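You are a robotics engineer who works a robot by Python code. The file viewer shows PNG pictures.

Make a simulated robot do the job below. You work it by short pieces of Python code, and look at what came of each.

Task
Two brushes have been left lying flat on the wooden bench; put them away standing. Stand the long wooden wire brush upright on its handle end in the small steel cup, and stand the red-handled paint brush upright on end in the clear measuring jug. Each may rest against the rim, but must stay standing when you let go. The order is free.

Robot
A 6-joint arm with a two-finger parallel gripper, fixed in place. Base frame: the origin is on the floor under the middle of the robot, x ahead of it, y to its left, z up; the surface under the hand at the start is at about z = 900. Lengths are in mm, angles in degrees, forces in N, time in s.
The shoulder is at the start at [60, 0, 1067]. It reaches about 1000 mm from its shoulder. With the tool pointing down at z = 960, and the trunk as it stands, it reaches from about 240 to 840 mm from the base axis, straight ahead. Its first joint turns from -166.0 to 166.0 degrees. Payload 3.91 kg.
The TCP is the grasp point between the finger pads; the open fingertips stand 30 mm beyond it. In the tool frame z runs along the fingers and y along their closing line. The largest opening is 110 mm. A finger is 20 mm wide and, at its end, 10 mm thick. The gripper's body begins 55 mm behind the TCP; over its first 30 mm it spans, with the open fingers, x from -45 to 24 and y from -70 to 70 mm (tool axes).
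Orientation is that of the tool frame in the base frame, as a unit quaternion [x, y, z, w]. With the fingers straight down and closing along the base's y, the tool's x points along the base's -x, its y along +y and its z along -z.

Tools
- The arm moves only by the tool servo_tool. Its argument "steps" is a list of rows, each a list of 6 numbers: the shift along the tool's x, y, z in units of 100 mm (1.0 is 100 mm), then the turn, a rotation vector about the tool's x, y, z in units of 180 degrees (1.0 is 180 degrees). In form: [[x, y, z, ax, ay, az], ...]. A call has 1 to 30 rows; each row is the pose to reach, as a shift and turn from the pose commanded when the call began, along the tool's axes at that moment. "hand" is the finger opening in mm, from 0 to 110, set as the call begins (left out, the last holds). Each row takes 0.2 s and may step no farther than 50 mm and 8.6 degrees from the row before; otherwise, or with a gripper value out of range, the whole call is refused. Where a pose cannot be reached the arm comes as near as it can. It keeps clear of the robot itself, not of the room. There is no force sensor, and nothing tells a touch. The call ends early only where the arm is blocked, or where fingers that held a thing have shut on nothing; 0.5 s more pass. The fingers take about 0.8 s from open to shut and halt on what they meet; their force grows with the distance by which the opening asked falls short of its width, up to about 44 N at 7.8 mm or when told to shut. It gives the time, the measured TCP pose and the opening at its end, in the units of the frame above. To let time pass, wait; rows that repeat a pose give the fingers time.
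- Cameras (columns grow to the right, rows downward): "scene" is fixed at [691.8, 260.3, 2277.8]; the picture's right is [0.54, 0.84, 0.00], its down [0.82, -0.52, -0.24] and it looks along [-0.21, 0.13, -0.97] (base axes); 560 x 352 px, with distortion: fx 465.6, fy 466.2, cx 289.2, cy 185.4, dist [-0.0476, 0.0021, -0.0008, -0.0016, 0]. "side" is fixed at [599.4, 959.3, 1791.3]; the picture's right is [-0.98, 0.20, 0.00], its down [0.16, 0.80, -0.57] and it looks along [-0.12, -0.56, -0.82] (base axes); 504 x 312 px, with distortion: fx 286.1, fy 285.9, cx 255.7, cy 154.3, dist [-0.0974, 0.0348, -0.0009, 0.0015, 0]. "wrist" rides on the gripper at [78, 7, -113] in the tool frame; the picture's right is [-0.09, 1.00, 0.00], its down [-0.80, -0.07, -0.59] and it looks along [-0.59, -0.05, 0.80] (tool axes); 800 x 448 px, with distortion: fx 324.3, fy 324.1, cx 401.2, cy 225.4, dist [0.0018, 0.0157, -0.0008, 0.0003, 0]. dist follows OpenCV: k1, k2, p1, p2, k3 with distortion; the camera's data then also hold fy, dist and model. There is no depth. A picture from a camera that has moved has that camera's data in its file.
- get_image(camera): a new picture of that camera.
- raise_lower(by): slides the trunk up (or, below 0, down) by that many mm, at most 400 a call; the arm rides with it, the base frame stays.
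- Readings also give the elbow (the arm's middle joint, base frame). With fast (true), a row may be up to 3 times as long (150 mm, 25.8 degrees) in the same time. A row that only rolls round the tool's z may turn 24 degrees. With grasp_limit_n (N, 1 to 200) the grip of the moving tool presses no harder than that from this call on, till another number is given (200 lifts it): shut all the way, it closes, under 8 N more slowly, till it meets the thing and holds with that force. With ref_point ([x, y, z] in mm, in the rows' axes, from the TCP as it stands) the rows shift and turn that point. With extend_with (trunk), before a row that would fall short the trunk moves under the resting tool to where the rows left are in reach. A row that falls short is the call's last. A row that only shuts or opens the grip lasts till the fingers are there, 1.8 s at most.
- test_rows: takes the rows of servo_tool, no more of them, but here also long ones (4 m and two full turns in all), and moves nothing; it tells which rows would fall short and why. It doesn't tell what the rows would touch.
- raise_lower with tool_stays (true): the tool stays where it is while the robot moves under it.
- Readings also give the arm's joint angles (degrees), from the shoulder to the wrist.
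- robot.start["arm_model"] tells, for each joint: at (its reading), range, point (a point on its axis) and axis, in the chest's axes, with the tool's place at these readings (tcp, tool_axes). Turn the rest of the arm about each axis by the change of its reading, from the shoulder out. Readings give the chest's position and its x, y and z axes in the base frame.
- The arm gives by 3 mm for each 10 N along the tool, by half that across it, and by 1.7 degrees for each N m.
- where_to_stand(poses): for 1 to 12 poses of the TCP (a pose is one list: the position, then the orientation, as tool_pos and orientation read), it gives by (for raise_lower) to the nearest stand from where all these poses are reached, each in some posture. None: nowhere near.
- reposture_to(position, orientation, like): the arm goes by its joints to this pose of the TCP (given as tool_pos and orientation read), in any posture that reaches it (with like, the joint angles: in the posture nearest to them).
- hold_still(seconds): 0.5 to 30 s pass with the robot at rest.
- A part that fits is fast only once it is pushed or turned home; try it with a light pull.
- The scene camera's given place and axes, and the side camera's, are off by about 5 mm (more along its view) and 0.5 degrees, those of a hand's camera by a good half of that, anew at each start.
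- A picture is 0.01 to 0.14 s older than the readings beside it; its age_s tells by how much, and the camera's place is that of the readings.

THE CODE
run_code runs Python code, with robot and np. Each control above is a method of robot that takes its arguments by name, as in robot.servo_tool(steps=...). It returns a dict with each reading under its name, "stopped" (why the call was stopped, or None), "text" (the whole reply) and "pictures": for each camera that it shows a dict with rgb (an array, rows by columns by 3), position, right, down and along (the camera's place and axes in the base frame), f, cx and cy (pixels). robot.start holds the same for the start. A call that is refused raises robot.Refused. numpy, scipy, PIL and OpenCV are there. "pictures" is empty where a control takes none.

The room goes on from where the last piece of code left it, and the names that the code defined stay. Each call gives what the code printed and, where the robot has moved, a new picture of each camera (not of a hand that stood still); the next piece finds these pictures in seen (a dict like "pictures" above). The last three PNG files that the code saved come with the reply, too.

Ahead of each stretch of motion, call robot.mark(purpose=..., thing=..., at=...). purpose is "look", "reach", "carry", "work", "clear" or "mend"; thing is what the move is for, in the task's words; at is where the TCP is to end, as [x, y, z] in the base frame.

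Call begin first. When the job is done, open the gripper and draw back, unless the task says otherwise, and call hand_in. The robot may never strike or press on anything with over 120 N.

Request:
begin()

```text
The code runs in /workdir/runs/start0.
clock: 0.0
tool_pos: [358.6, 621.8, 1235.6]
orientation: [0.0, 1.0, 0.0, 0.0]
finger_gap: 109.9
joint angles: [-69.7, 57.3, 0.0, 8.7, 0.0, 113.9, 69.6]
elbow: [176.1, 313.5, 1341.6]
trunk travel left (down, up): [-482.0, 58.0]
chest position: [0.6, 2.5, 1066.8]
chest axes: [[1.0, 0.0004, -0.0004], [-0.0004, 1.0, -0.0024], [0.0004, 0.0024, 1.0]]
at 0 s; pictures: scene, wrist, side
```

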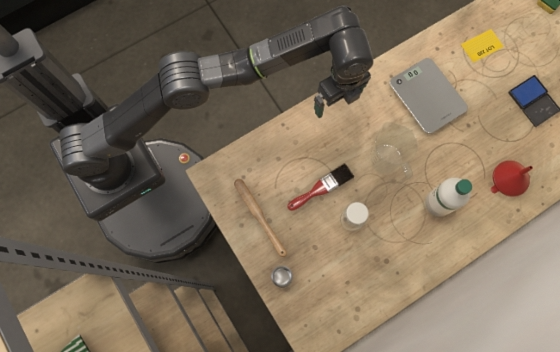

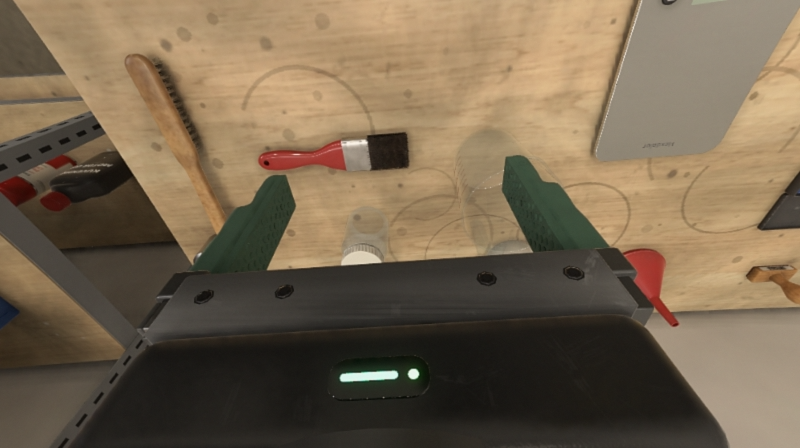

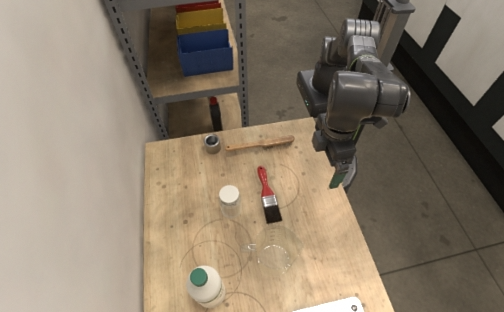

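```python
import cv2, json
from PIL import Image
S=robot.start
print(S.keys())
for k,v in S.items():
    if k not in('pictures',): print(k,v)
for k,p in S['pictures'].items():
    print(k,{a:b for a,b in p.items() if a!='rgb'})
def crop(p,box,s,name):
    im=Image.fromarray(p['rgb'] if isinstance(p,dict) else p).crop(box)
    im=im.resize((im.width*s,im.height*s),Image.BICUBIC); im.save(name)
P0=S['pictures']
crop(P0['scene'],(220,110,440,310),5,'a.png')
crop(P0['side'],(180,115,320,290),6,'b.png')
crop(P0['wrist'],(100,30,560,290),3,'c.png')
```

```text
dict_keys(['stopped', 'text', 'clock', 'tool_pos', 'orientation', 'finger_gap', 'joint angles', 'elbow', 'trunk travel left (down, up)', 'chest position', 'chest axes', 'pictures', 'arm_model'])
stopped None
text clock: 0.0
tool_pos: [358.6, 621.8, 1235.6]
orientation: [0.0, 1.0, 0.0, 0.0]
finger_gap: 109.9
joint angles: [-69.7, 57.3, 0.0, 8.7, 0.0, 113.9, 69.6]
elbow: [176.1, 313.5, 1341.6]
trunk travel left (down, up): [-482.0, 58.0]
chest position: [0.6, 2.5, 1066.8]
chest axes: [[1.0, 0.0004, -0.0004], [-0.0004, 1.0, -0.0024], [0.0004, 0.0024, 1.0]]
clock 0.0
tool_pos [358.6, 621.8, 1235.6]
orientation [0.0, 1.0, 0.0, 0.0]
finger_gap 109.9
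joint angles [-69.7, 57.3, 0.0, 8.7, 0.0, 113.9, 69.6]
elbow [176.1, 313.5, 1341.6]
trunk travel left (down, up) [-482.0, 58.0]
chest position [0.6, 2.5, 1066.8]
chest axes [[1.0, 0.0004, -0.0004], [-0.0004, 1.0, -0.0024], [0.0004, 0.0024, 1.0]]
arm_model {'at': [-69.69, 57.28, 0.0, 8.73, 0.05, 113.87, 69.61], 'range': [[-164.0, 164.0], [-84.0, 118.0], [0.0, 0.0], [2.0, 152.0], [-164.0, 164.0], [-115.0, 115.0], [-172.0, 172.0]], 'point': [[59.6, -2.1, -179.9], [59.5, -2.5, 0.1], [97.2, 99.1, 70.1], [175.6, 310.8, 275.4], [219.2, 428.6, 276.9], [357.8, 615.5, 376.8], [357.8, 615.8, 306.8]], 'axis': [[0.0004, 0.0024, -1.0], [-0.9379, 0.347, 0.0004], [0.0, 0.0, 0.0], [-0.9379, 0.347, 0.0004], [0.3169, 0.8559, 0.4087], [-0.938, 0.3467, 0.0011], [0.0005, 0.0045, -1.0]], 'slides': [False, False, False, False, False, False, False], 'tcp': [357.9, 616.4, 171.8], 'tool_axes': [[-1.0, -0.0018, -0.0005], [-0.0018, 1.0, 0.0045], [0.0005, 0.0045, -1.0]]}
scene {'position': array([ 691.8,  260.3, 2277.8]), 'right': array([0.5356, 0.8444, 0.    ]), 'down': array([ 0.8191, -0.5195, -0.2433]), 'along': array([-0.2054,  0.1303, -0.97  ]), 'f': 465.6, 'cx': 289.2, 'cy': 185.4, 'fy': 466.2, 'dist': array([-0.0476,  0.0021, -0.0008, -0.0016,  0.    ]), 'model': 'radial', 'age_s': 0.028}
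wrist {'position': array([ 281.6,  628.1, 1347.4]), 'right': array([8.330e-02, 9.965e-01, 7.000e-04]), 'down': array([ 0.8007, -0.0673,  0.5953]), 'along': array([ 0.5933, -0.049 , -0.8035]), 'f': 324.3, 'cx': 401.2, 'cy': 225.4, 'fy': 324.1, 'dist': array([ 0.0018,  0.0157, -0.0008,  0.0003,  0.    ]), 'model': 'radial', 'age_s': 0.017}
side {'position': array([ 599.4,  959.3, 1791.3]), 'right': array([-0.9796,  0.2011,  0.    ]), 'down': array([ 0.1645,  0.8017, -0.5746]), 'along': array([-0.1155, -0.5629, -0.8184]), 'f': 286.1, 'cx': 255.7, 'cy': 154.3, 'fy': 285.9, 'dist': array([-0.0974,  0.0348, -0.0009,  0.0015,  0.    ]), 'model': 'radial', 'age_s': 0.041}
at 0 s; pictures: a.png, b.png, c.png
```

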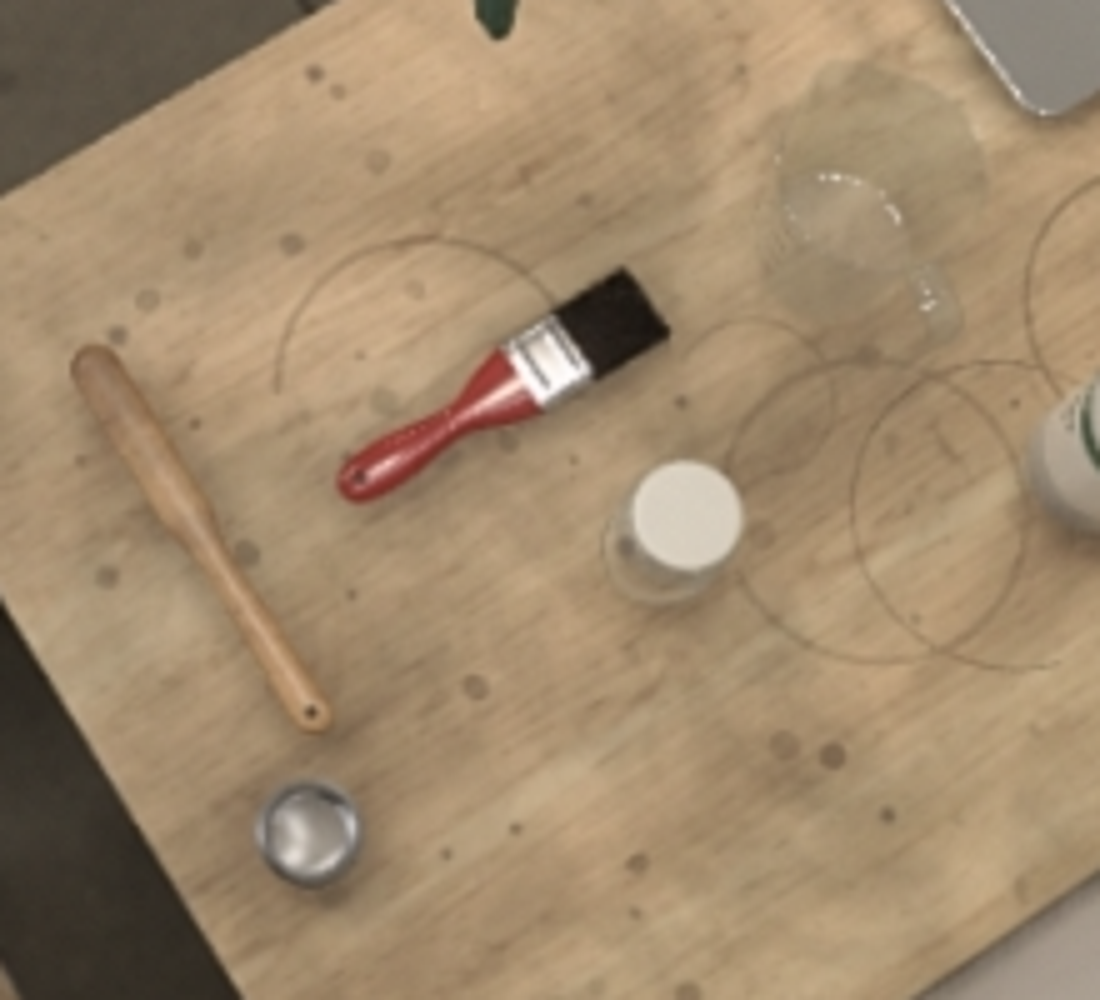

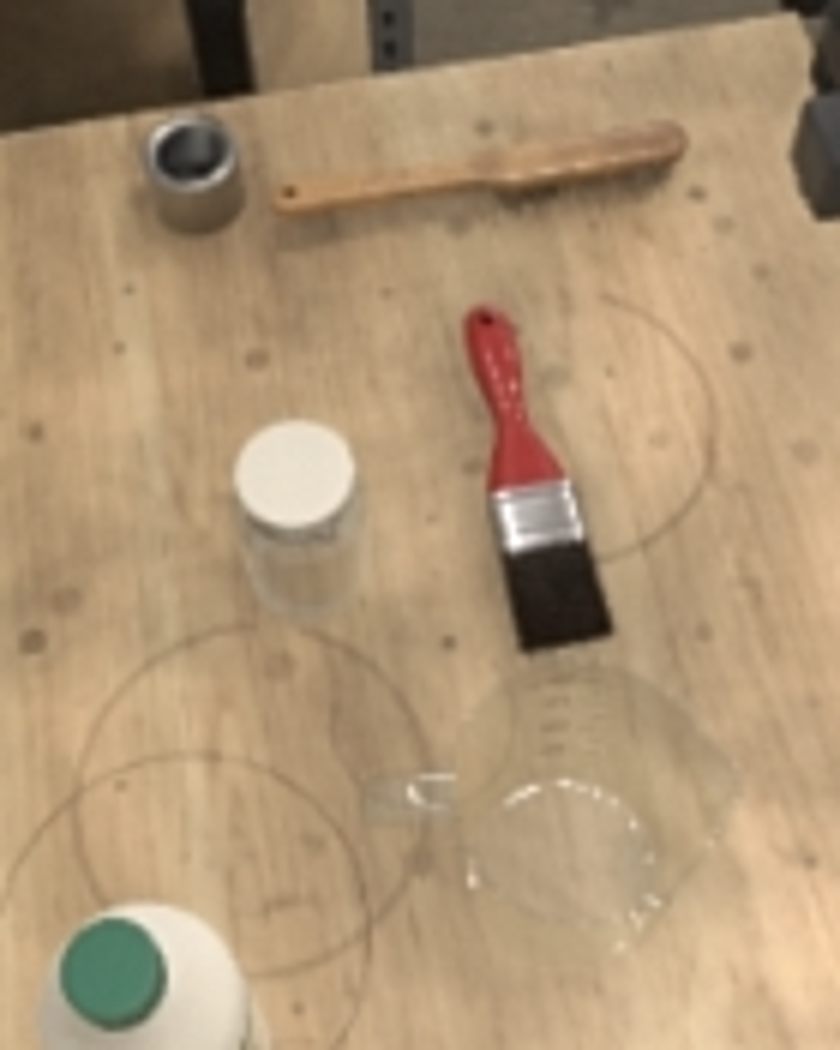

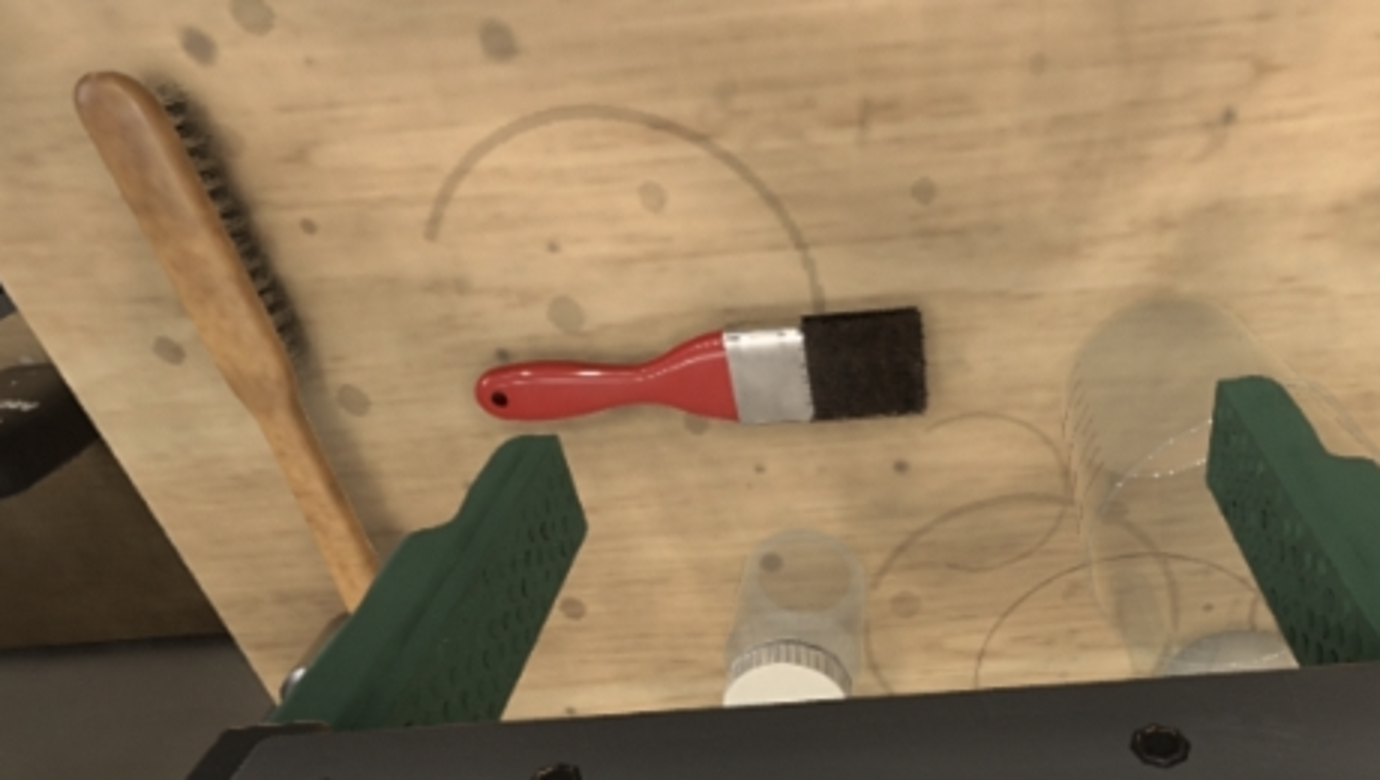

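```python
from scipy.spatial.transform import Rotation as Rot
from scipy.optimize import least_squares
np.set_printoptions(precision=2,suppress=True,linewidth=150)
def K(p): return np.array([[p['f'],0,p['cx']],[0,p['fy'],p['cy']],[0,0,1.]])
def Rm(p): return np.array([p['right'],p['down'],p['along']],float).T
def ray(p,uv):
    n=cv2.undistortPoints(np.array([[uv]],float),K(p),np.array(p['dist'],float))[0,0]
    d=Rm(p)@np.array([n[0],n[1],1]); return np.array(p['position'],float),d/np.linalg.norm(d)
def onz(p,uv,z):
    o,d=ray(p,uv); return o+d*(z-o[2])/d[2]
def proj(p,X):
    X=np.atleast_2d(np.array(X,float)); c=(X-p['position'])@np.linalg.inv(Rm(p)).T
    return cv2.projectPoints(c,np.zeros(3),np.zeros(3),K(p),np.array(p['dist'],float))[0][:,0]
def tri(*obs):
    A=np.zeros((3,3));b=np.zeros(3)
    for p,uv in obs:
        o,d=ray(p,uv);M=np.eye(3)-np.outer(d,d);A+=M;b+=M@o
    X=np.linalg.solve(A,b)
    return X,[ (proj(p,X)[0]-uv).round(1) for p,uv in obs]
sc=lambda x,y:(P0['scene'],np.array([220+(x+.5)/5-.5,110+(y+.5)/5-.5]))
sd=lambda x,y:(P0['side'],np.array([180+(x+.5)/6-.5,115+(y+.5)/6-.5]))
wr=lambda x,y:(P0['wrist'],np.array([100+(x+.5)/3-.5,30+(y+.5)/3-.5]))
F={'pb hole':(sc(359,478),sd(486,318),wr(499,399)),
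'pb tipA':(sc(624,267),sd(612,633),wr(918,308)),
'pb tipB':(sc(670,333),sd(521,651),wr(927,411)),
'ferrA':(sc(503,347),sd(567,479),wr(724,331)),
'ferrB':(sc(544,409),sd(492,490),wr(738,421)),
'wb hole':(sc(311,712),sd(290,191)),
'wb handle end':(sc(321,729),sd(275,200)),
'wb head end':(sc(85,348),sd(688,137),wr(93,73)),
'spot1':(sc(681,402),sd(449,642),wr(901,466)),
'spot2':(sc(291,243),sd(741,351),wr(497,40)),
'spot3':(sc(475,686),sd(257,358),wr(572,608)),
'spot4':(sc(107,576),sd(485,127),wr(169,350)),
'spot5':(sc(118,335),sd(698,192),wr(198,45)),
'spot6':(sc(832,756),sd(33,641)),
'spot7':(sc(516,829),sd(128,289)),
'cup rim':(sc(309,832),sd(192,153)),
'jar lid':(sc(688,516),sd(295,474)),
}
for k,v in F.items(): print(k,*tri(*v))
```

```text
pb hole [466.32 418.12 920.23] [array([2. , 1.6]), array([ 1.1, -0.9]), array([-0.9, -2. ])]
pb tipA [441.05 624.05 914.19] [array([1.3, 1.9]), array([ 1.1, -1.5]), array([ 2.1, -2.1])]
pb tipB [491.44 624.44 916.41] [array([1.6, 1.9]), array([ 1.2, -1.7]), array([ 1.9, -2.1])]
ferrA [443.68 532.96 919.55] [array([1.3, 1.6]), array([ 1.3, -0.9]), array([ 0.6, -1.1])]
ferrB [488.08 532.04 921.87] [array([1. , 1.3]), array([ 1. , -0.9]), array([ 1., -1.])]
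wb hole [568.09 317.38 940.21] [array([1.1, 1.4]), array([ 1.3, -0.4])]
wb handle end [578.39 317.34 933.4 ] [array([1. , 1.3]), array([ 1.2, -0.4])]
wb head end [316.19 320.74 937.07] [array([2.1, 1.8]), array([ 0.5, -0.8]), array([-3.6, -5.6])]
spot1 [527.86 608.3  905.33] [array([1.3, 1.6]), array([ 1.2, -1.3]), array([ 1.5, -1.3])]
spot2 [319.21 463.2  907.44] [array([2.2, 2. ]), array([ 0.8, -1.1]), array([-1.3, -5.1])]
spot3 [604.88 409.95 905.68] [array([1.7, 1.5]), array([ 1.3, -0.8]), array([-0.1, -0.8])]
spot4 [434.33 262.01 904.68] [array([2.3, 1.7]), array([ 0.7, -0.7]), array([-2.8, -3.1])]
spot5 [312.04 343.45 906.6 ] [array([2.3, 2. ]), array([ 0.6, -0.7]), array([-3.9, -5.6])]
spot6 [751.11 564.6  901.28] [array([1.4, 1.3]), array([ 1.6, -0.5])]
spot7 [679.48 378.6  951.24] [array([-0.4, -0.5]), array([-0.5,  0.1])]
cup rim [624.63 280.41 946.45] [array([1. , 1.3]), array([ 1.2, -0.3])]
jar lid [ 594.78  548.32 1009.85] [array([1. , 1.3]), array([ 1.4, -0.4])]
at 0 s; pictures: none, as the robot has not moved
```

```python
def ortho(p,z,x0=200,x1=900,y0=150,y1=1050,s=1.0):
    xs=np.arange(x0,x1,1/s);ys=np.arange(y0,y1,1/s)
    X,Y=np.meshgrid(xs,ys,indexing='ij')
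    pts=np.stack([X.ravel(),Y.ravel(),np.full(X.size,z)],1)
    uv=proj(p,pts).reshape(X.shape+(2,)).astype(np.float32)
    return cv2.remap(p['rgb'],uv[...,0],uv[...,1],cv2.INTER_CUBIC)
for k,n in zip(('scene','side','wrist'),'abc'):
    Image.fromarray(ortho(P0[k],900,s=1.4)).save(n+'.png')
```

```text
at 0 s; pictures: a.png, b.png, c.png
```

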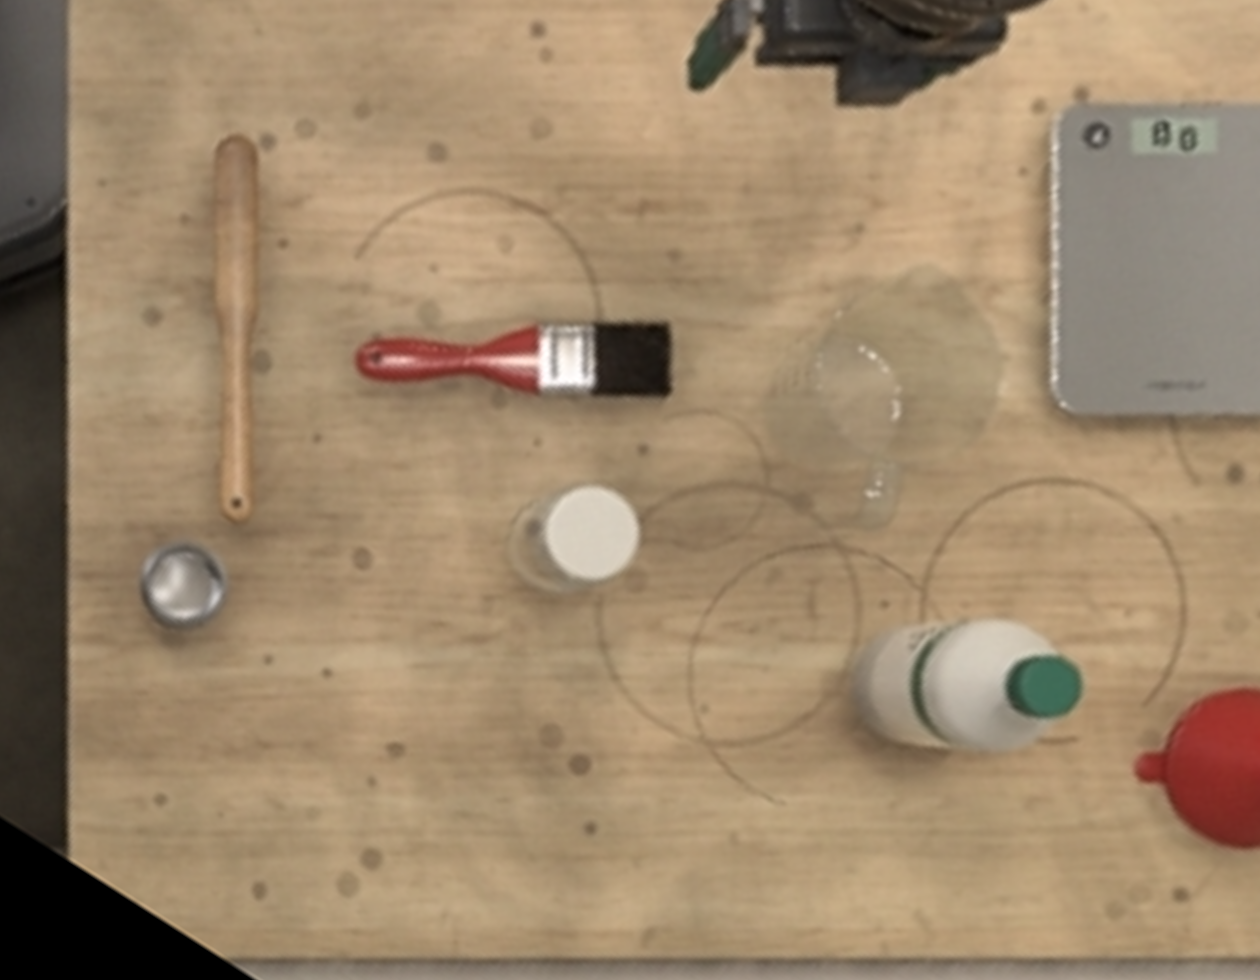

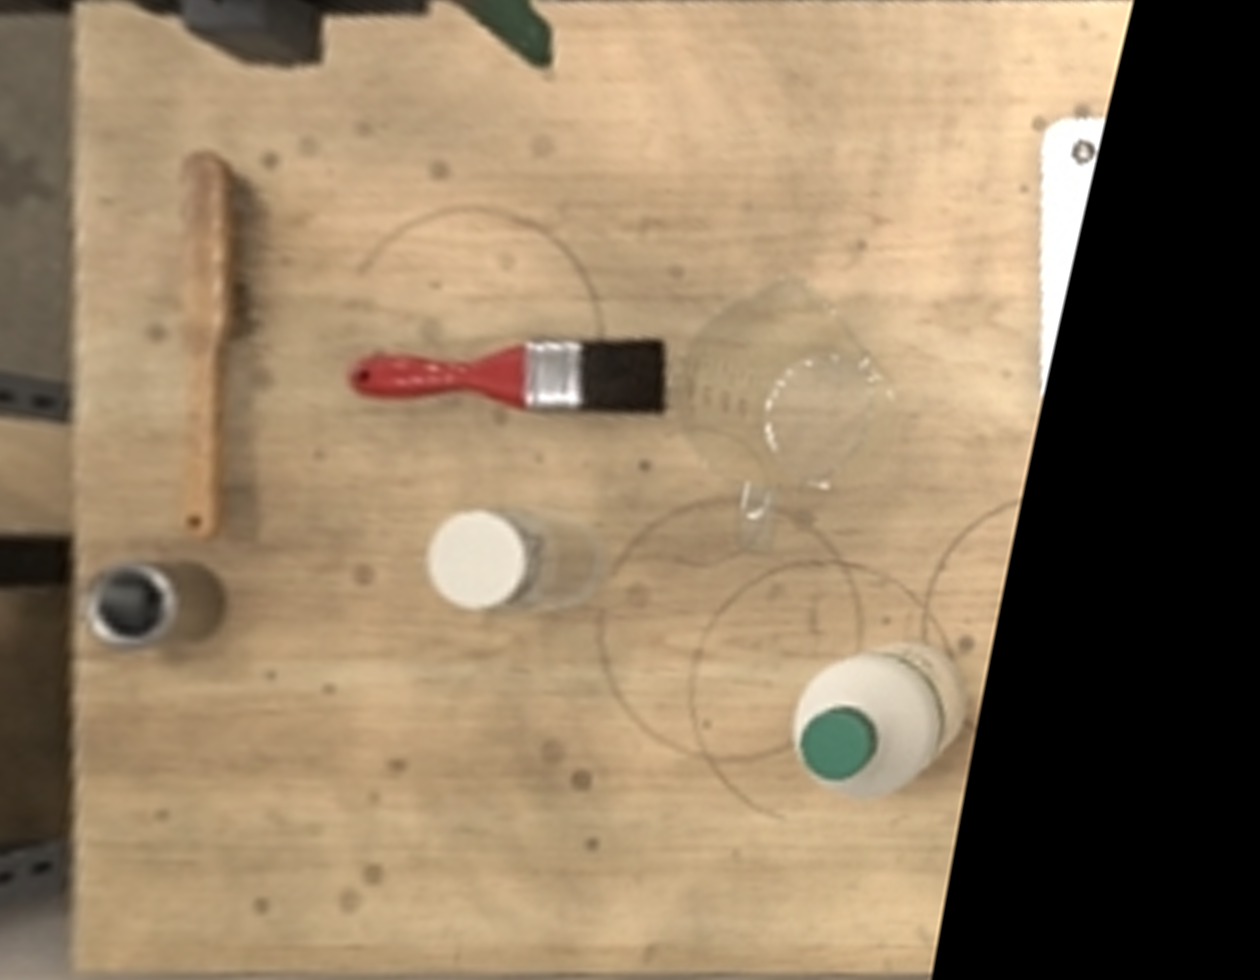

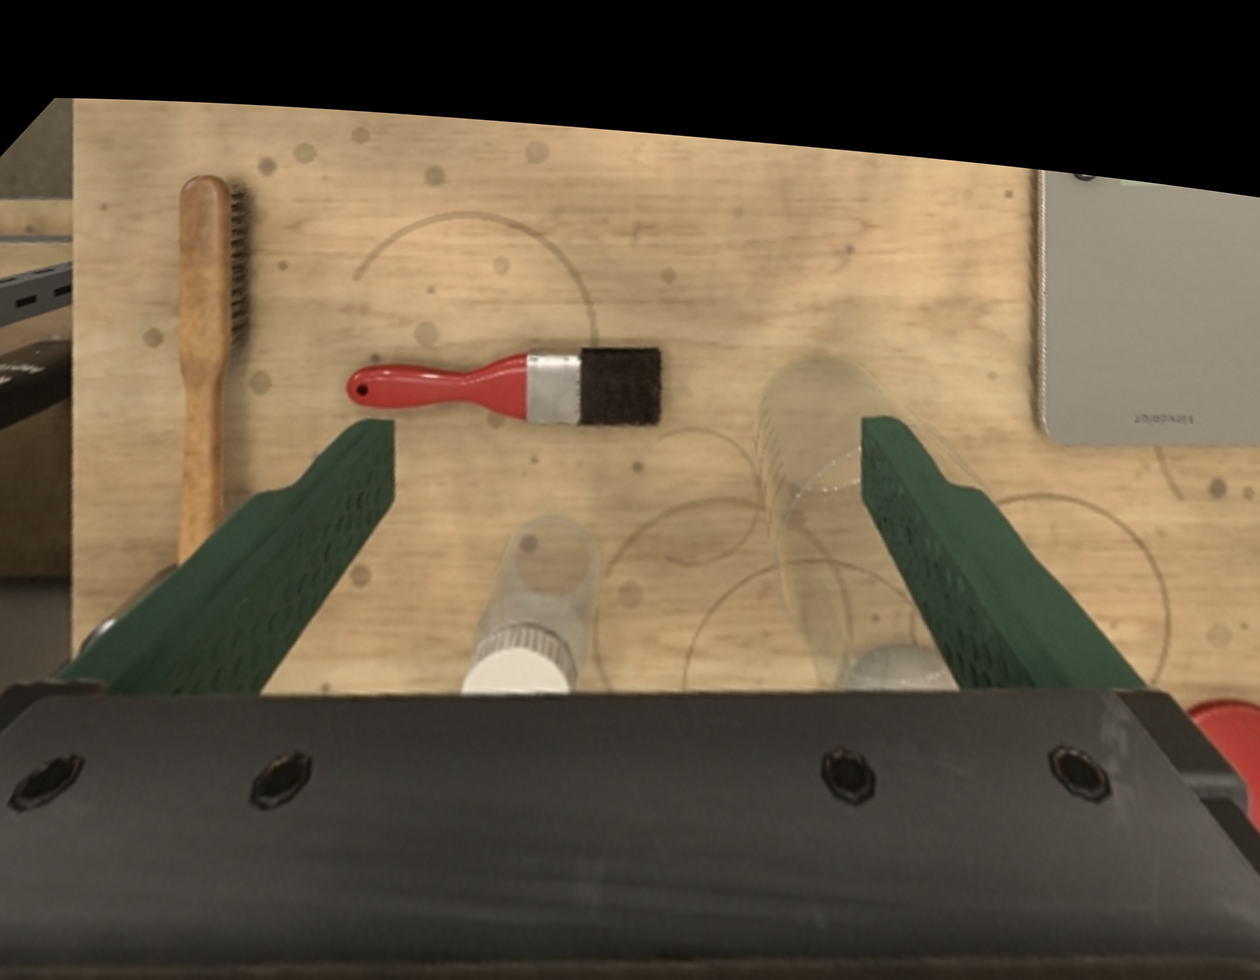

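```python
from scipy import ndimage as ni
# spots: ortho px (col,row) in scene, side, wrist
SP=[((267,141),(270,160),(267,165)),((305,128),(308,146),(304,152)),((437,152),(439,170),(434,175)),((541,128),(542,146),(537,152)),
((283,243),None,(283,265)),((153,315),(156,332),(153,337)),((505,243),(507,261),(501,265)),((643,450),(644,465),(637,466)),((537,442),(539,458),(534,460)),
((362,558),(364,574),(360,576)),((268,659),(271,675),None),((327,672),(329,689),None),((395,749),(397,765),None),((580,764),(581,779),None),((590,828),(592,844),None),
((371,858),(373,874),None),((259,889),(262,906),None),((859,229),(861,245),(850,249)),((674,255),(676,272),(668,275)),((884,604),(886,620),(876,618)),((1024,172),(1024,189),(1008,194)),
((1235,472),None,(1217,487)),((705,708),(707,724),None),((318,438),(320,454),None),((1039,105),(1039,123),None),((434,268),(436,285),(431,289))]
def refine(p,xy,z=900,r=9):
    s=3;o=ortho(p,z,xy[0]-20,xy[0]+20,xy[1]-20,xy[1]+20,s).astype(float).mean(2)
    g=ni.gaussian_filter(o,3*s)-ni.gaussian_filter(o,7*s)
    n=20*s;w=4*s;sub=g[n-w:n+w+1,n-w:n+w+1];i,j=np.unravel_index(sub.argmin(),sub.shape)
    q=np.array([xy[0]+(i-w)/s,xy[1]+(j-w)/s,z]);return proj(p,q)[0]
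cams=['scene','side','wrist']
OBS=[]
for i,sp in enumerate(SP):
    for c,q in zip(cams,sp):
        if q: OBS.append((i,c,P0[c],refine(P0[c],(200+q[1]/1.4,150+q[0]/1.4))))
def corr(p,v):
    R=Rm(p);U,_,Vt=np.linalg.svd(R);R=U@Vt
    R2=R@Rot.from_rotvec(np.radians(v[3:6])).as_matrix()
    q=dict(p);q['position']=np.array(p['position'])+R@v[:3];q['right'],q['down'],q['along']=R2.T;return q
X0=np.array([[200+sp[0][1]/1.4+8,150+sp[0][0]/1.4] for sp in SP])
def BA(OBS,X0,zs=3):
    def res(v):
        C={c:v[6*k:6*k+6] for k,c in enumerate(cams)};z=v[18];X=v[19:].reshape(-1,2);r=[]
        cache={}
        for i,c,p,uv in OBS:
            if id(p) not in cache: cache[id(p)]=corr(p,C[c])
            r+=list((proj(cache[id(p)],[*X[i],z])[0]-uv)/(0.35 if c!='wrist' else 0.7))
        r+=list(C['scene']/[4,4,7,.4,.4,.4])+list(C['side']/[4,4,7,.4,.4,.4])+list(C['wrist']/[2.5,2.5,3,.3,.3,.3])+[(z-900)/zs]
        return np.array(r)
    s=least_squares(res,np.r_[np.zeros(18),900,X0.ravel()],loss='soft_l1')
    cov=np.linalg.inv(s.jac.T@s.jac)
    return s,cov
s,cov=BA(OBS,X0)
print(s.x[:18].reshape(3,6),s.x[18],np.sqrt(np.diag(cov))[18:23],np.abs(s.fun).max(),s.fun.std())
CC={c:s.x[6*k:6*k+6] for k,c in enumerate(cams)}
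XS=s.x[19:].reshape(-1,2)
def fix(ob):
    return [(corr(p,CC[[c for c in cams if P0[c] is p][0]]),uv) for p,uv in ob]
for k,v in F.items(): print(k,*tri(*fix(v)))
```

```text
[[ 0.17  2.7   3.44 -0.34  0.22 -0.07]
 [ 0.    0.06  4.29  0.06 -0.06 -0.05]
 [ 0.55  0.61 -7.01  0.14  0.15  0.23]] 898.5634562811322 [3.09 3.8  3.32 3.78 3.23] 2.337148731082523 0.40573597224426633
pb hole [470.2  415.09 912.8 ] [array([-0.1,  0.1]), array([0.1, 0.1]), array([0.1, 0.3])]
pb tipA [444.8  623.49 906.34] [array([-0.2,  0. ]), array([0.1, 0.1]), array([0.1, 0.4])]
pb tipB [495.75 623.88 909.31] [array([0.2, 0.1]), array([ 0.1, -0.1]), array([-0. , -0.2])]
ferrA [447.43 531.14 911.32] [array([-0.5, -0. ]), array([0.3, 0.4]), array([0.1, 1.3])]
ferrB [492.35 530.28 914.36] [array([-0.7, -0.3]), array([-0.1,  0.3]), array([0.4, 0.9])]
wb hole [574.12 316.29 939.26] [array([-0.1, -0.1]), array([-0.1,  0. ])]
wb handle end [584.42 316.23 932.45] [array([-0.2, -0.3]), array([-0.2,  0.1])]
wb head end [318.4  317.33 930.82] [array([-0.3, -0.2]), array([-0. , -0.1]), array([1.4, 0.7])]
spot1 [532.49 607.57 898.48] [array([-0.1, -0.1]), array([-0. ,  0.1]), array([-0.1,  0.2])]
spot2 [321.23 460.5  898.58] [array([0. , 0.1]), array([0.2, 0. ]), array([0. , 0.3])]
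spot3 [609.91 407.26 899.52] [array([-0.2,  0.1]), array([0.1, 0. ]), array([0.3, 0.3])]
spot4 [437.58 258.17 898.29] [array([-0., -0.]), array([ 0. , -0.1]), array([0.4, 0. ])]
spot5 [314.14 340.07 899.45] [array([-0.1, -0. ]), array([0.1, 0.1]), array([0. , 0.4])]
spot6 [756.85 562.7  898.8 ] [array([-0.1, -0.1]), array([-0.1,  0. ])]
spot7 [685.15 377.24 950.1 ] [array([-1.7, -2.1]), array([-2. ,  0.5])]
cup rim [630.52 279.3  945.31] [array([-0.2, -0.3]), array([-0.2,  0.1])]
jar lid [ 600.29  546.65 1008.35] [array([-0.2, -0.3]), array([-0.3,  0.1])]
at 0 s; pictures: none, as the robot has not moved
```

```python
def avg(cam,n=6):
    ims=[robot.get_image(camera=cam)['pictures'][cam] for _ in range(n)]
    p=dict(ims[0]);p['rgb']=np.mean([i['rgb'].astype(float) for i in ims],0).round().astype(np.uint8)
    print(cam,np.std([i['rgb'].astype(float) for i in ims],0).mean());return p
A={c:avg(c,3) for c in ('scene','side')}
def cropL(p,box,s):
    im=Image.fromarray(p['rgb']).crop(box);return np.array(im.resize((im.width*s,im.height*s),Image.LANCZOS))
Image.fromarray(np.hstack([cropL(A['scene'],(262,256,302,296),18),cropL(A['side'],(192,124,232,164),18)])).save('a.png')
def enh(a,g=2.5):
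    m=a.reshape(-1,3).mean(0);return np.clip((a-m)*g+128,0,255).astype(np.uint8)
Image.fromarray(np.hstack([enh(cropL(A['scene'],(360,115,430,185),10)),enh(cropL(A['side'],(238,215,308,285),10))])).save('b.png')
```

```text
scene 0.537676789814846
side 0.5737598712661944
at 0 s; pictures: a.png, b.png
```

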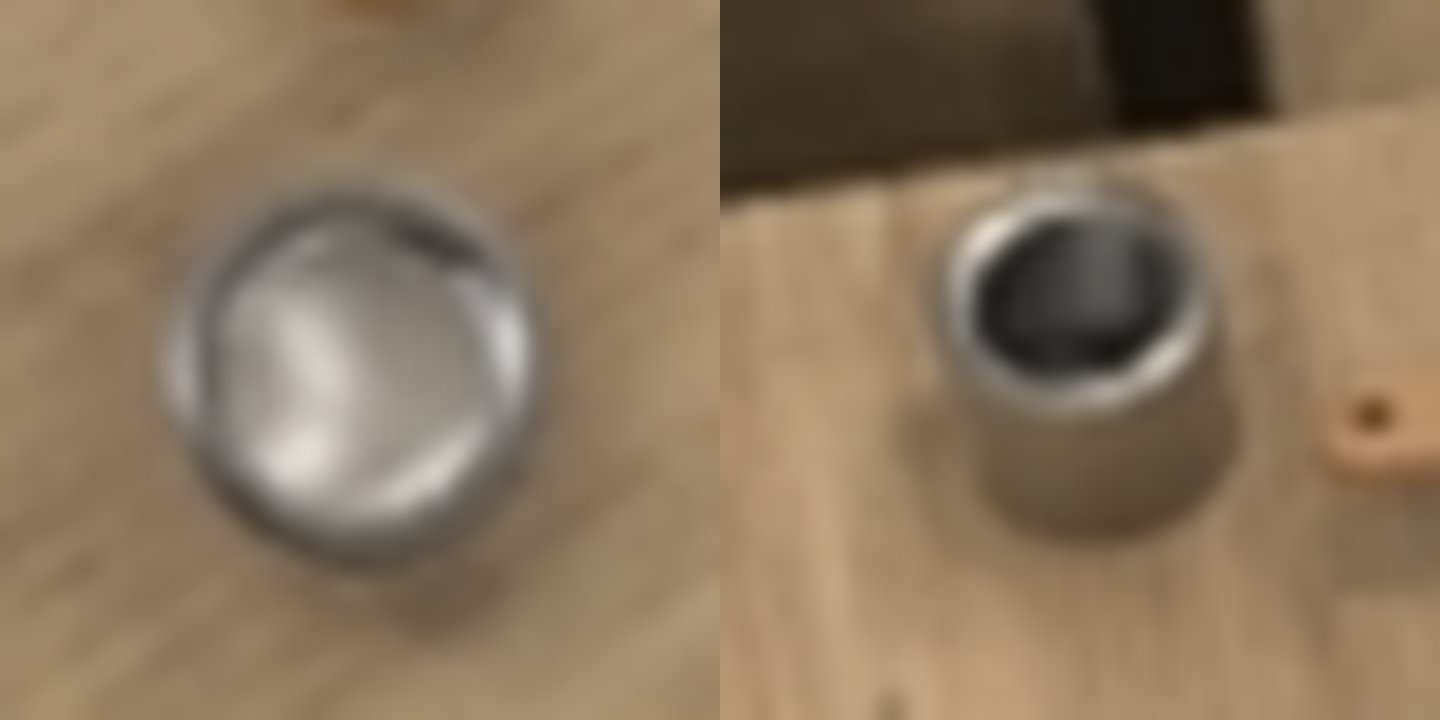

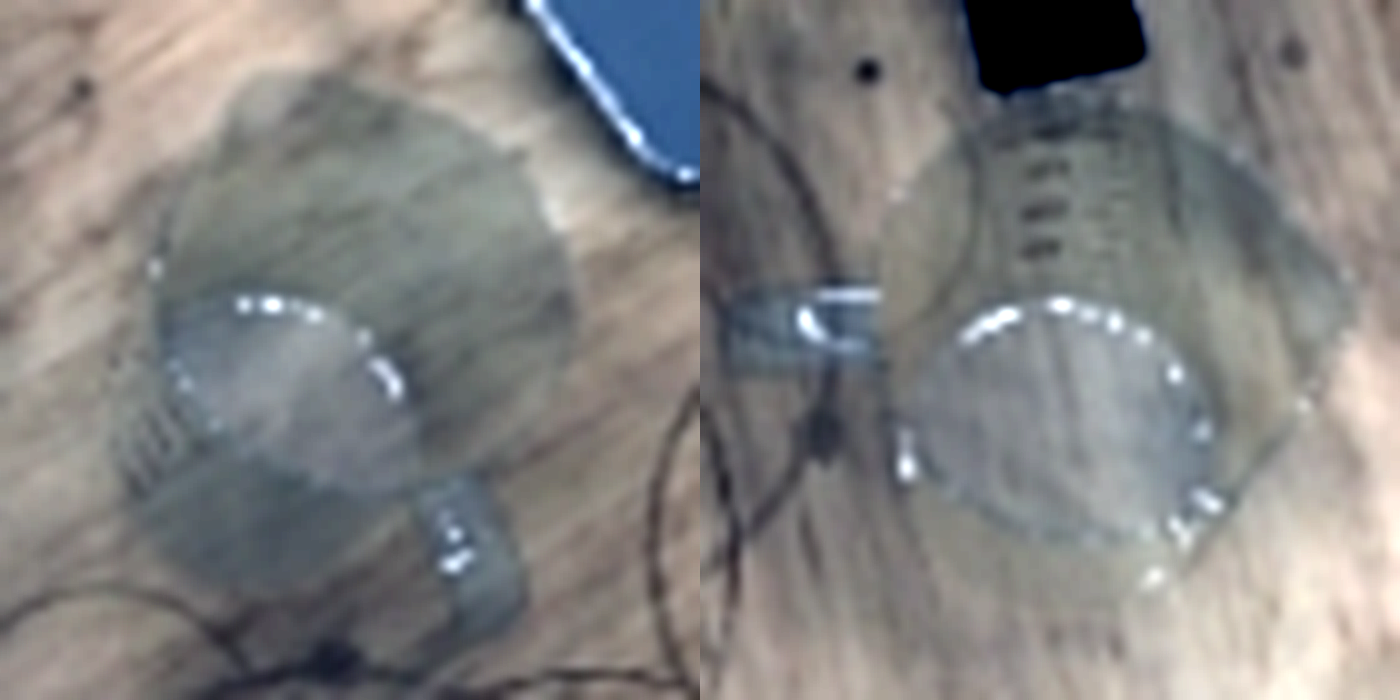

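```python
Cs=corr(P0['scene'],CC['scene']);Cd=corr(P0['side'],CC['side']);Cw0=corr(P0['wrist'],CC['wrist'])
def px(o,s,pts,dx=0): return [np.array([o[0]+(x-dx+.5)/s-.5,o[1]+(y+.5)/s-.5]) for x,y in pts]
def circ(obs,x0,z=None):
    def r(v):
        zz=v[3] if z is None else z
        return [np.linalg.norm(onz(p,uv,zz)[:2]-v[:2])-v[2] for p,uvs in obs for uv in uvs]
    s=least_squares(r,x0);return s.x,s.fun
print('jug rim',*circ([(Cs,px((360,115),10,[(155,265),(165,350),(210,430),(290,480),(380,492),(470,465),(545,400),(578,300),(555,205),(500,140),(420,95)])),(Cd,px((238,215),10,[(897,192),(960,130),(1060,95),(1160,112),(1238,153),(878,290),(906,465),(1305,405),(1213,502)],700))],[490,730,55,1020]))
print('jug base',*circ([(Cs,px((360,115),10,[(108,440),(135,530),(200,585),(270,600),(340,580)])),(Cd,px((238,215),10,[(920,540),(1000,605),(1070,612),(1155,580)],700))],[490,730,45],z=900))
print('jug floor',*circ([(Cs,px((360,115),10,[(245,302),(315,315),(362,338),(395,385),(415,440)])),(Cd,px((238,215),10,[(968,335),(1005,316),(1058,304),(1115,322),(1175,372),(1202,428),(910,410)],700))],[490,730,45,905]))
print('cup outer',*circ([(Cs,px((262,256),18,[(160,360),(215,230),(350,170),(480,222),(550,360),(500,500),(355,577),(220,515)])),(Cd,px((192,124),18,[(925,305),(960,220),(1075,172),(1180,210),(1222,290),(1180,385),(1070,425),(965,390)],720))],[630,280,29,950]))
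print('cup inner',*circ([(Cs,px((262,256),18,[(198,360),(240,250),(350,200),(460,240),(515,360),(470,480),(355,535),(240,485)])),(Cd,px((192,124),18,[(968,305),(1000,240),(1080,212),(1160,235),(1188,290),(1145,350),(1070,378),(995,358)],720))],[630,280,24,950]))
print('cup base',*circ([(Cd,px((192,124),18,[(975,470),(1020,525),(1095,548),(1180,522),(1232,460),(1240,420)],720))],[630,280,29],z=900))
for nm,uv in dict(corner=(186,168),edge=(294,350),post1=(0,250),post2=(213,288)).items(): print(nm,onz(Cs,uv,900),onz(Cs,uv,0))
print('bottle cap',tri((Cs,np.array([463,187])),(Cd,np.array([198.5,276.5]))))
crop(P0['scene'],(0,150,320,352),4,'a.png');crop(P0['side'],(90,0,330,160),5,'b.png')
```

```text
jug rim [ 499.46  741.67   59.69 1043.73] [-0.93  0.02  1.9   1.24 -0.16 -1.51 -0.81  0.55  0.98  0.4   0.62  0.43  0.38  0.47 -0.93  0.13 -3.7   3.18  0.07 -2.35]
jug base [502.61 740.15  47.89] [-0.44  0.02  0.38  0.32 -0.45 -0.07  0.16 -0.47  0.54]
jug floor [501.95 741.94  45.98 901.62] [-0.08 -0.85  0.73 -0.5   0.64 -0.69 -0.45  1.19  0.02 -0.15  0.14 -0.  ]
cup outer [631.35 278.65  31.42 945.37] [-1.2  -0.7  -0.42 -1.16 -0.68 -1.1   0.18 -1.16 -0.72  1.53  2.32 -0.31 -0.23  1.97  1.78 -0.1 ]
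cup inner [630.69 279.17  23.8  947.14] [ 0.49  1.3   1.58  1.52  1.34  1.55  2.29  1.7  -1.62 -1.62 -2.07 -1.13 -0.21 -2.07 -1.76 -1.28]
cup base [630.22 281.62  28.69] [ 0.06 -0.34  0.47 -0.11 -0.37  0.29]
corner [197.35 205.94 900.  ] [-127.62  170.86    0.  ]
edge [822.39 200.74 900.  ] [906.89 162.25   0.  ]
post1 [ 120.07 -390.16  900.  ] [-255.52 -815.75    0.  ]
post2 [552.72  94.84 900.  ] [460.57 -13.03   0.  ]
bottle cap (array([ 699.83,  795.47, 1108.47]), [array([-0.3, -0.2]), array([-0.4,  0.1])])
at 0 s; pictures: a.png, b.png
```

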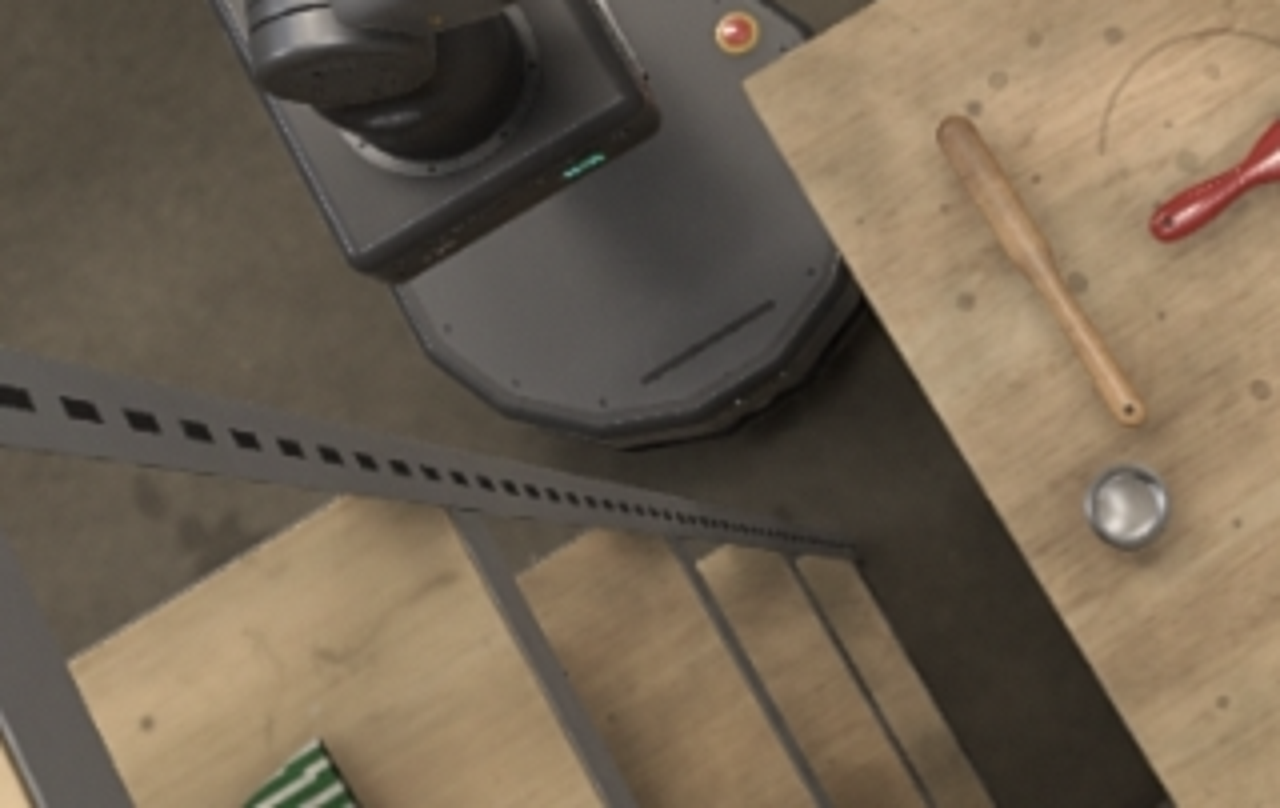

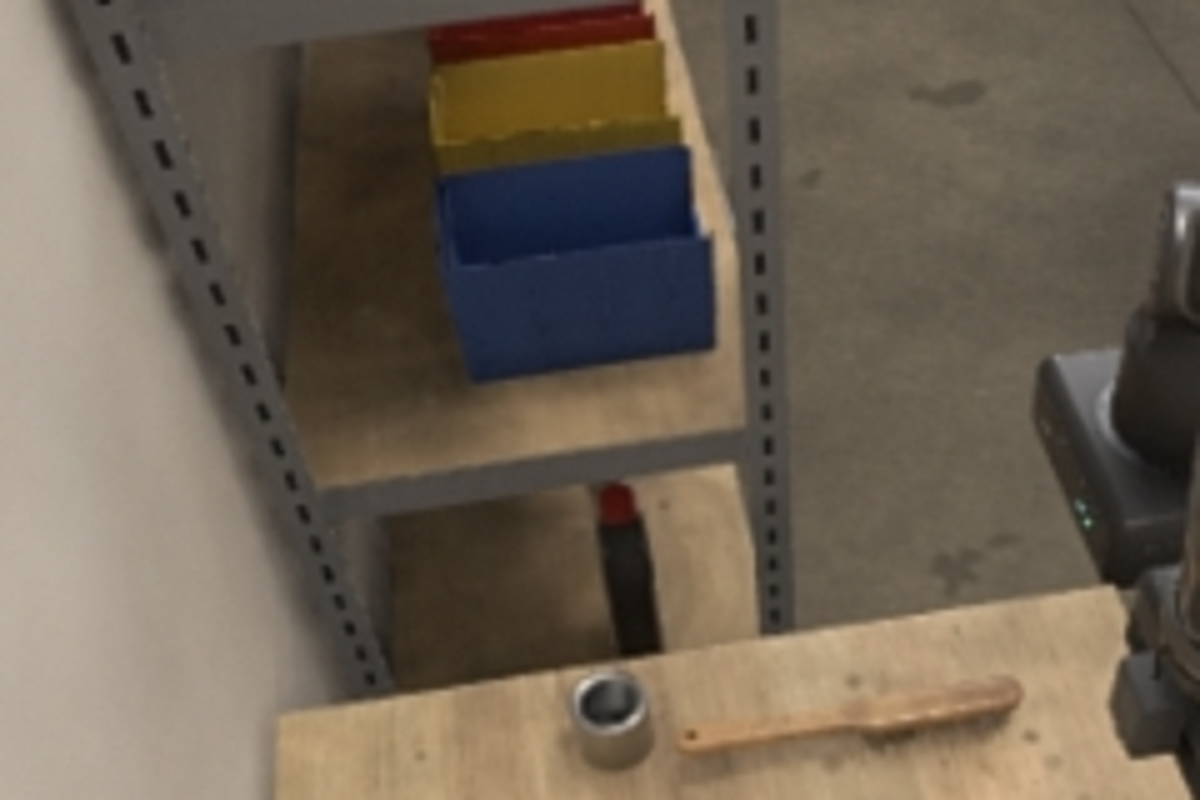

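```python
Image.fromarray(np.hstack([cropL(A['scene'],(300,30,390,125),8),cropL(A['side'],(295,100,385,195),8)])).save('a.png')
crop(P0['wrist'],(130,130,680,350),3,'b.png')
def T_of(r): return np.array(r['tool_pos'],float),Rot.from_quat(r['orientation']).as_matrix()
p0,R0=T_of(S)
w=P0['wrist']
print((w['position']-p0)@R0, R0.T@Rm(w))
def tool_on_y(p,uv,y,pt=p0,R=R0):
    o,d=ray(p,uv);o=(o-pt)@R;d=d@R;return o+d*(y-o[1])/d[1]
for uv,y in [((285.5,175),-55),((295.5,205),-55),((266,270),-55),((505,156.5),55),((502,190),55),((533,251),55)]:
    print(uv,tool_on_y(w,uv,y))
```

```text
[  77.     6.3 -111.8] [[-0.08 -0.8  -0.59]
 [ 1.   -0.07 -0.05]
 [-0.   -0.6   0.8 ]]
(285.5, 175) [  8.64 -55.    27.68]
(295.5, 205) [ -8.58 -55.    27.74]
(266, 270) [ -9.58 -55.   -18.37]
(505, 156.5) [-0.21 55.   47.7 ]
(502, 190) [-19.71  55.    46.08]
(533, 251) [-19.    55.    -6.67]
at 0 s; pictures: a.png, b.png
```

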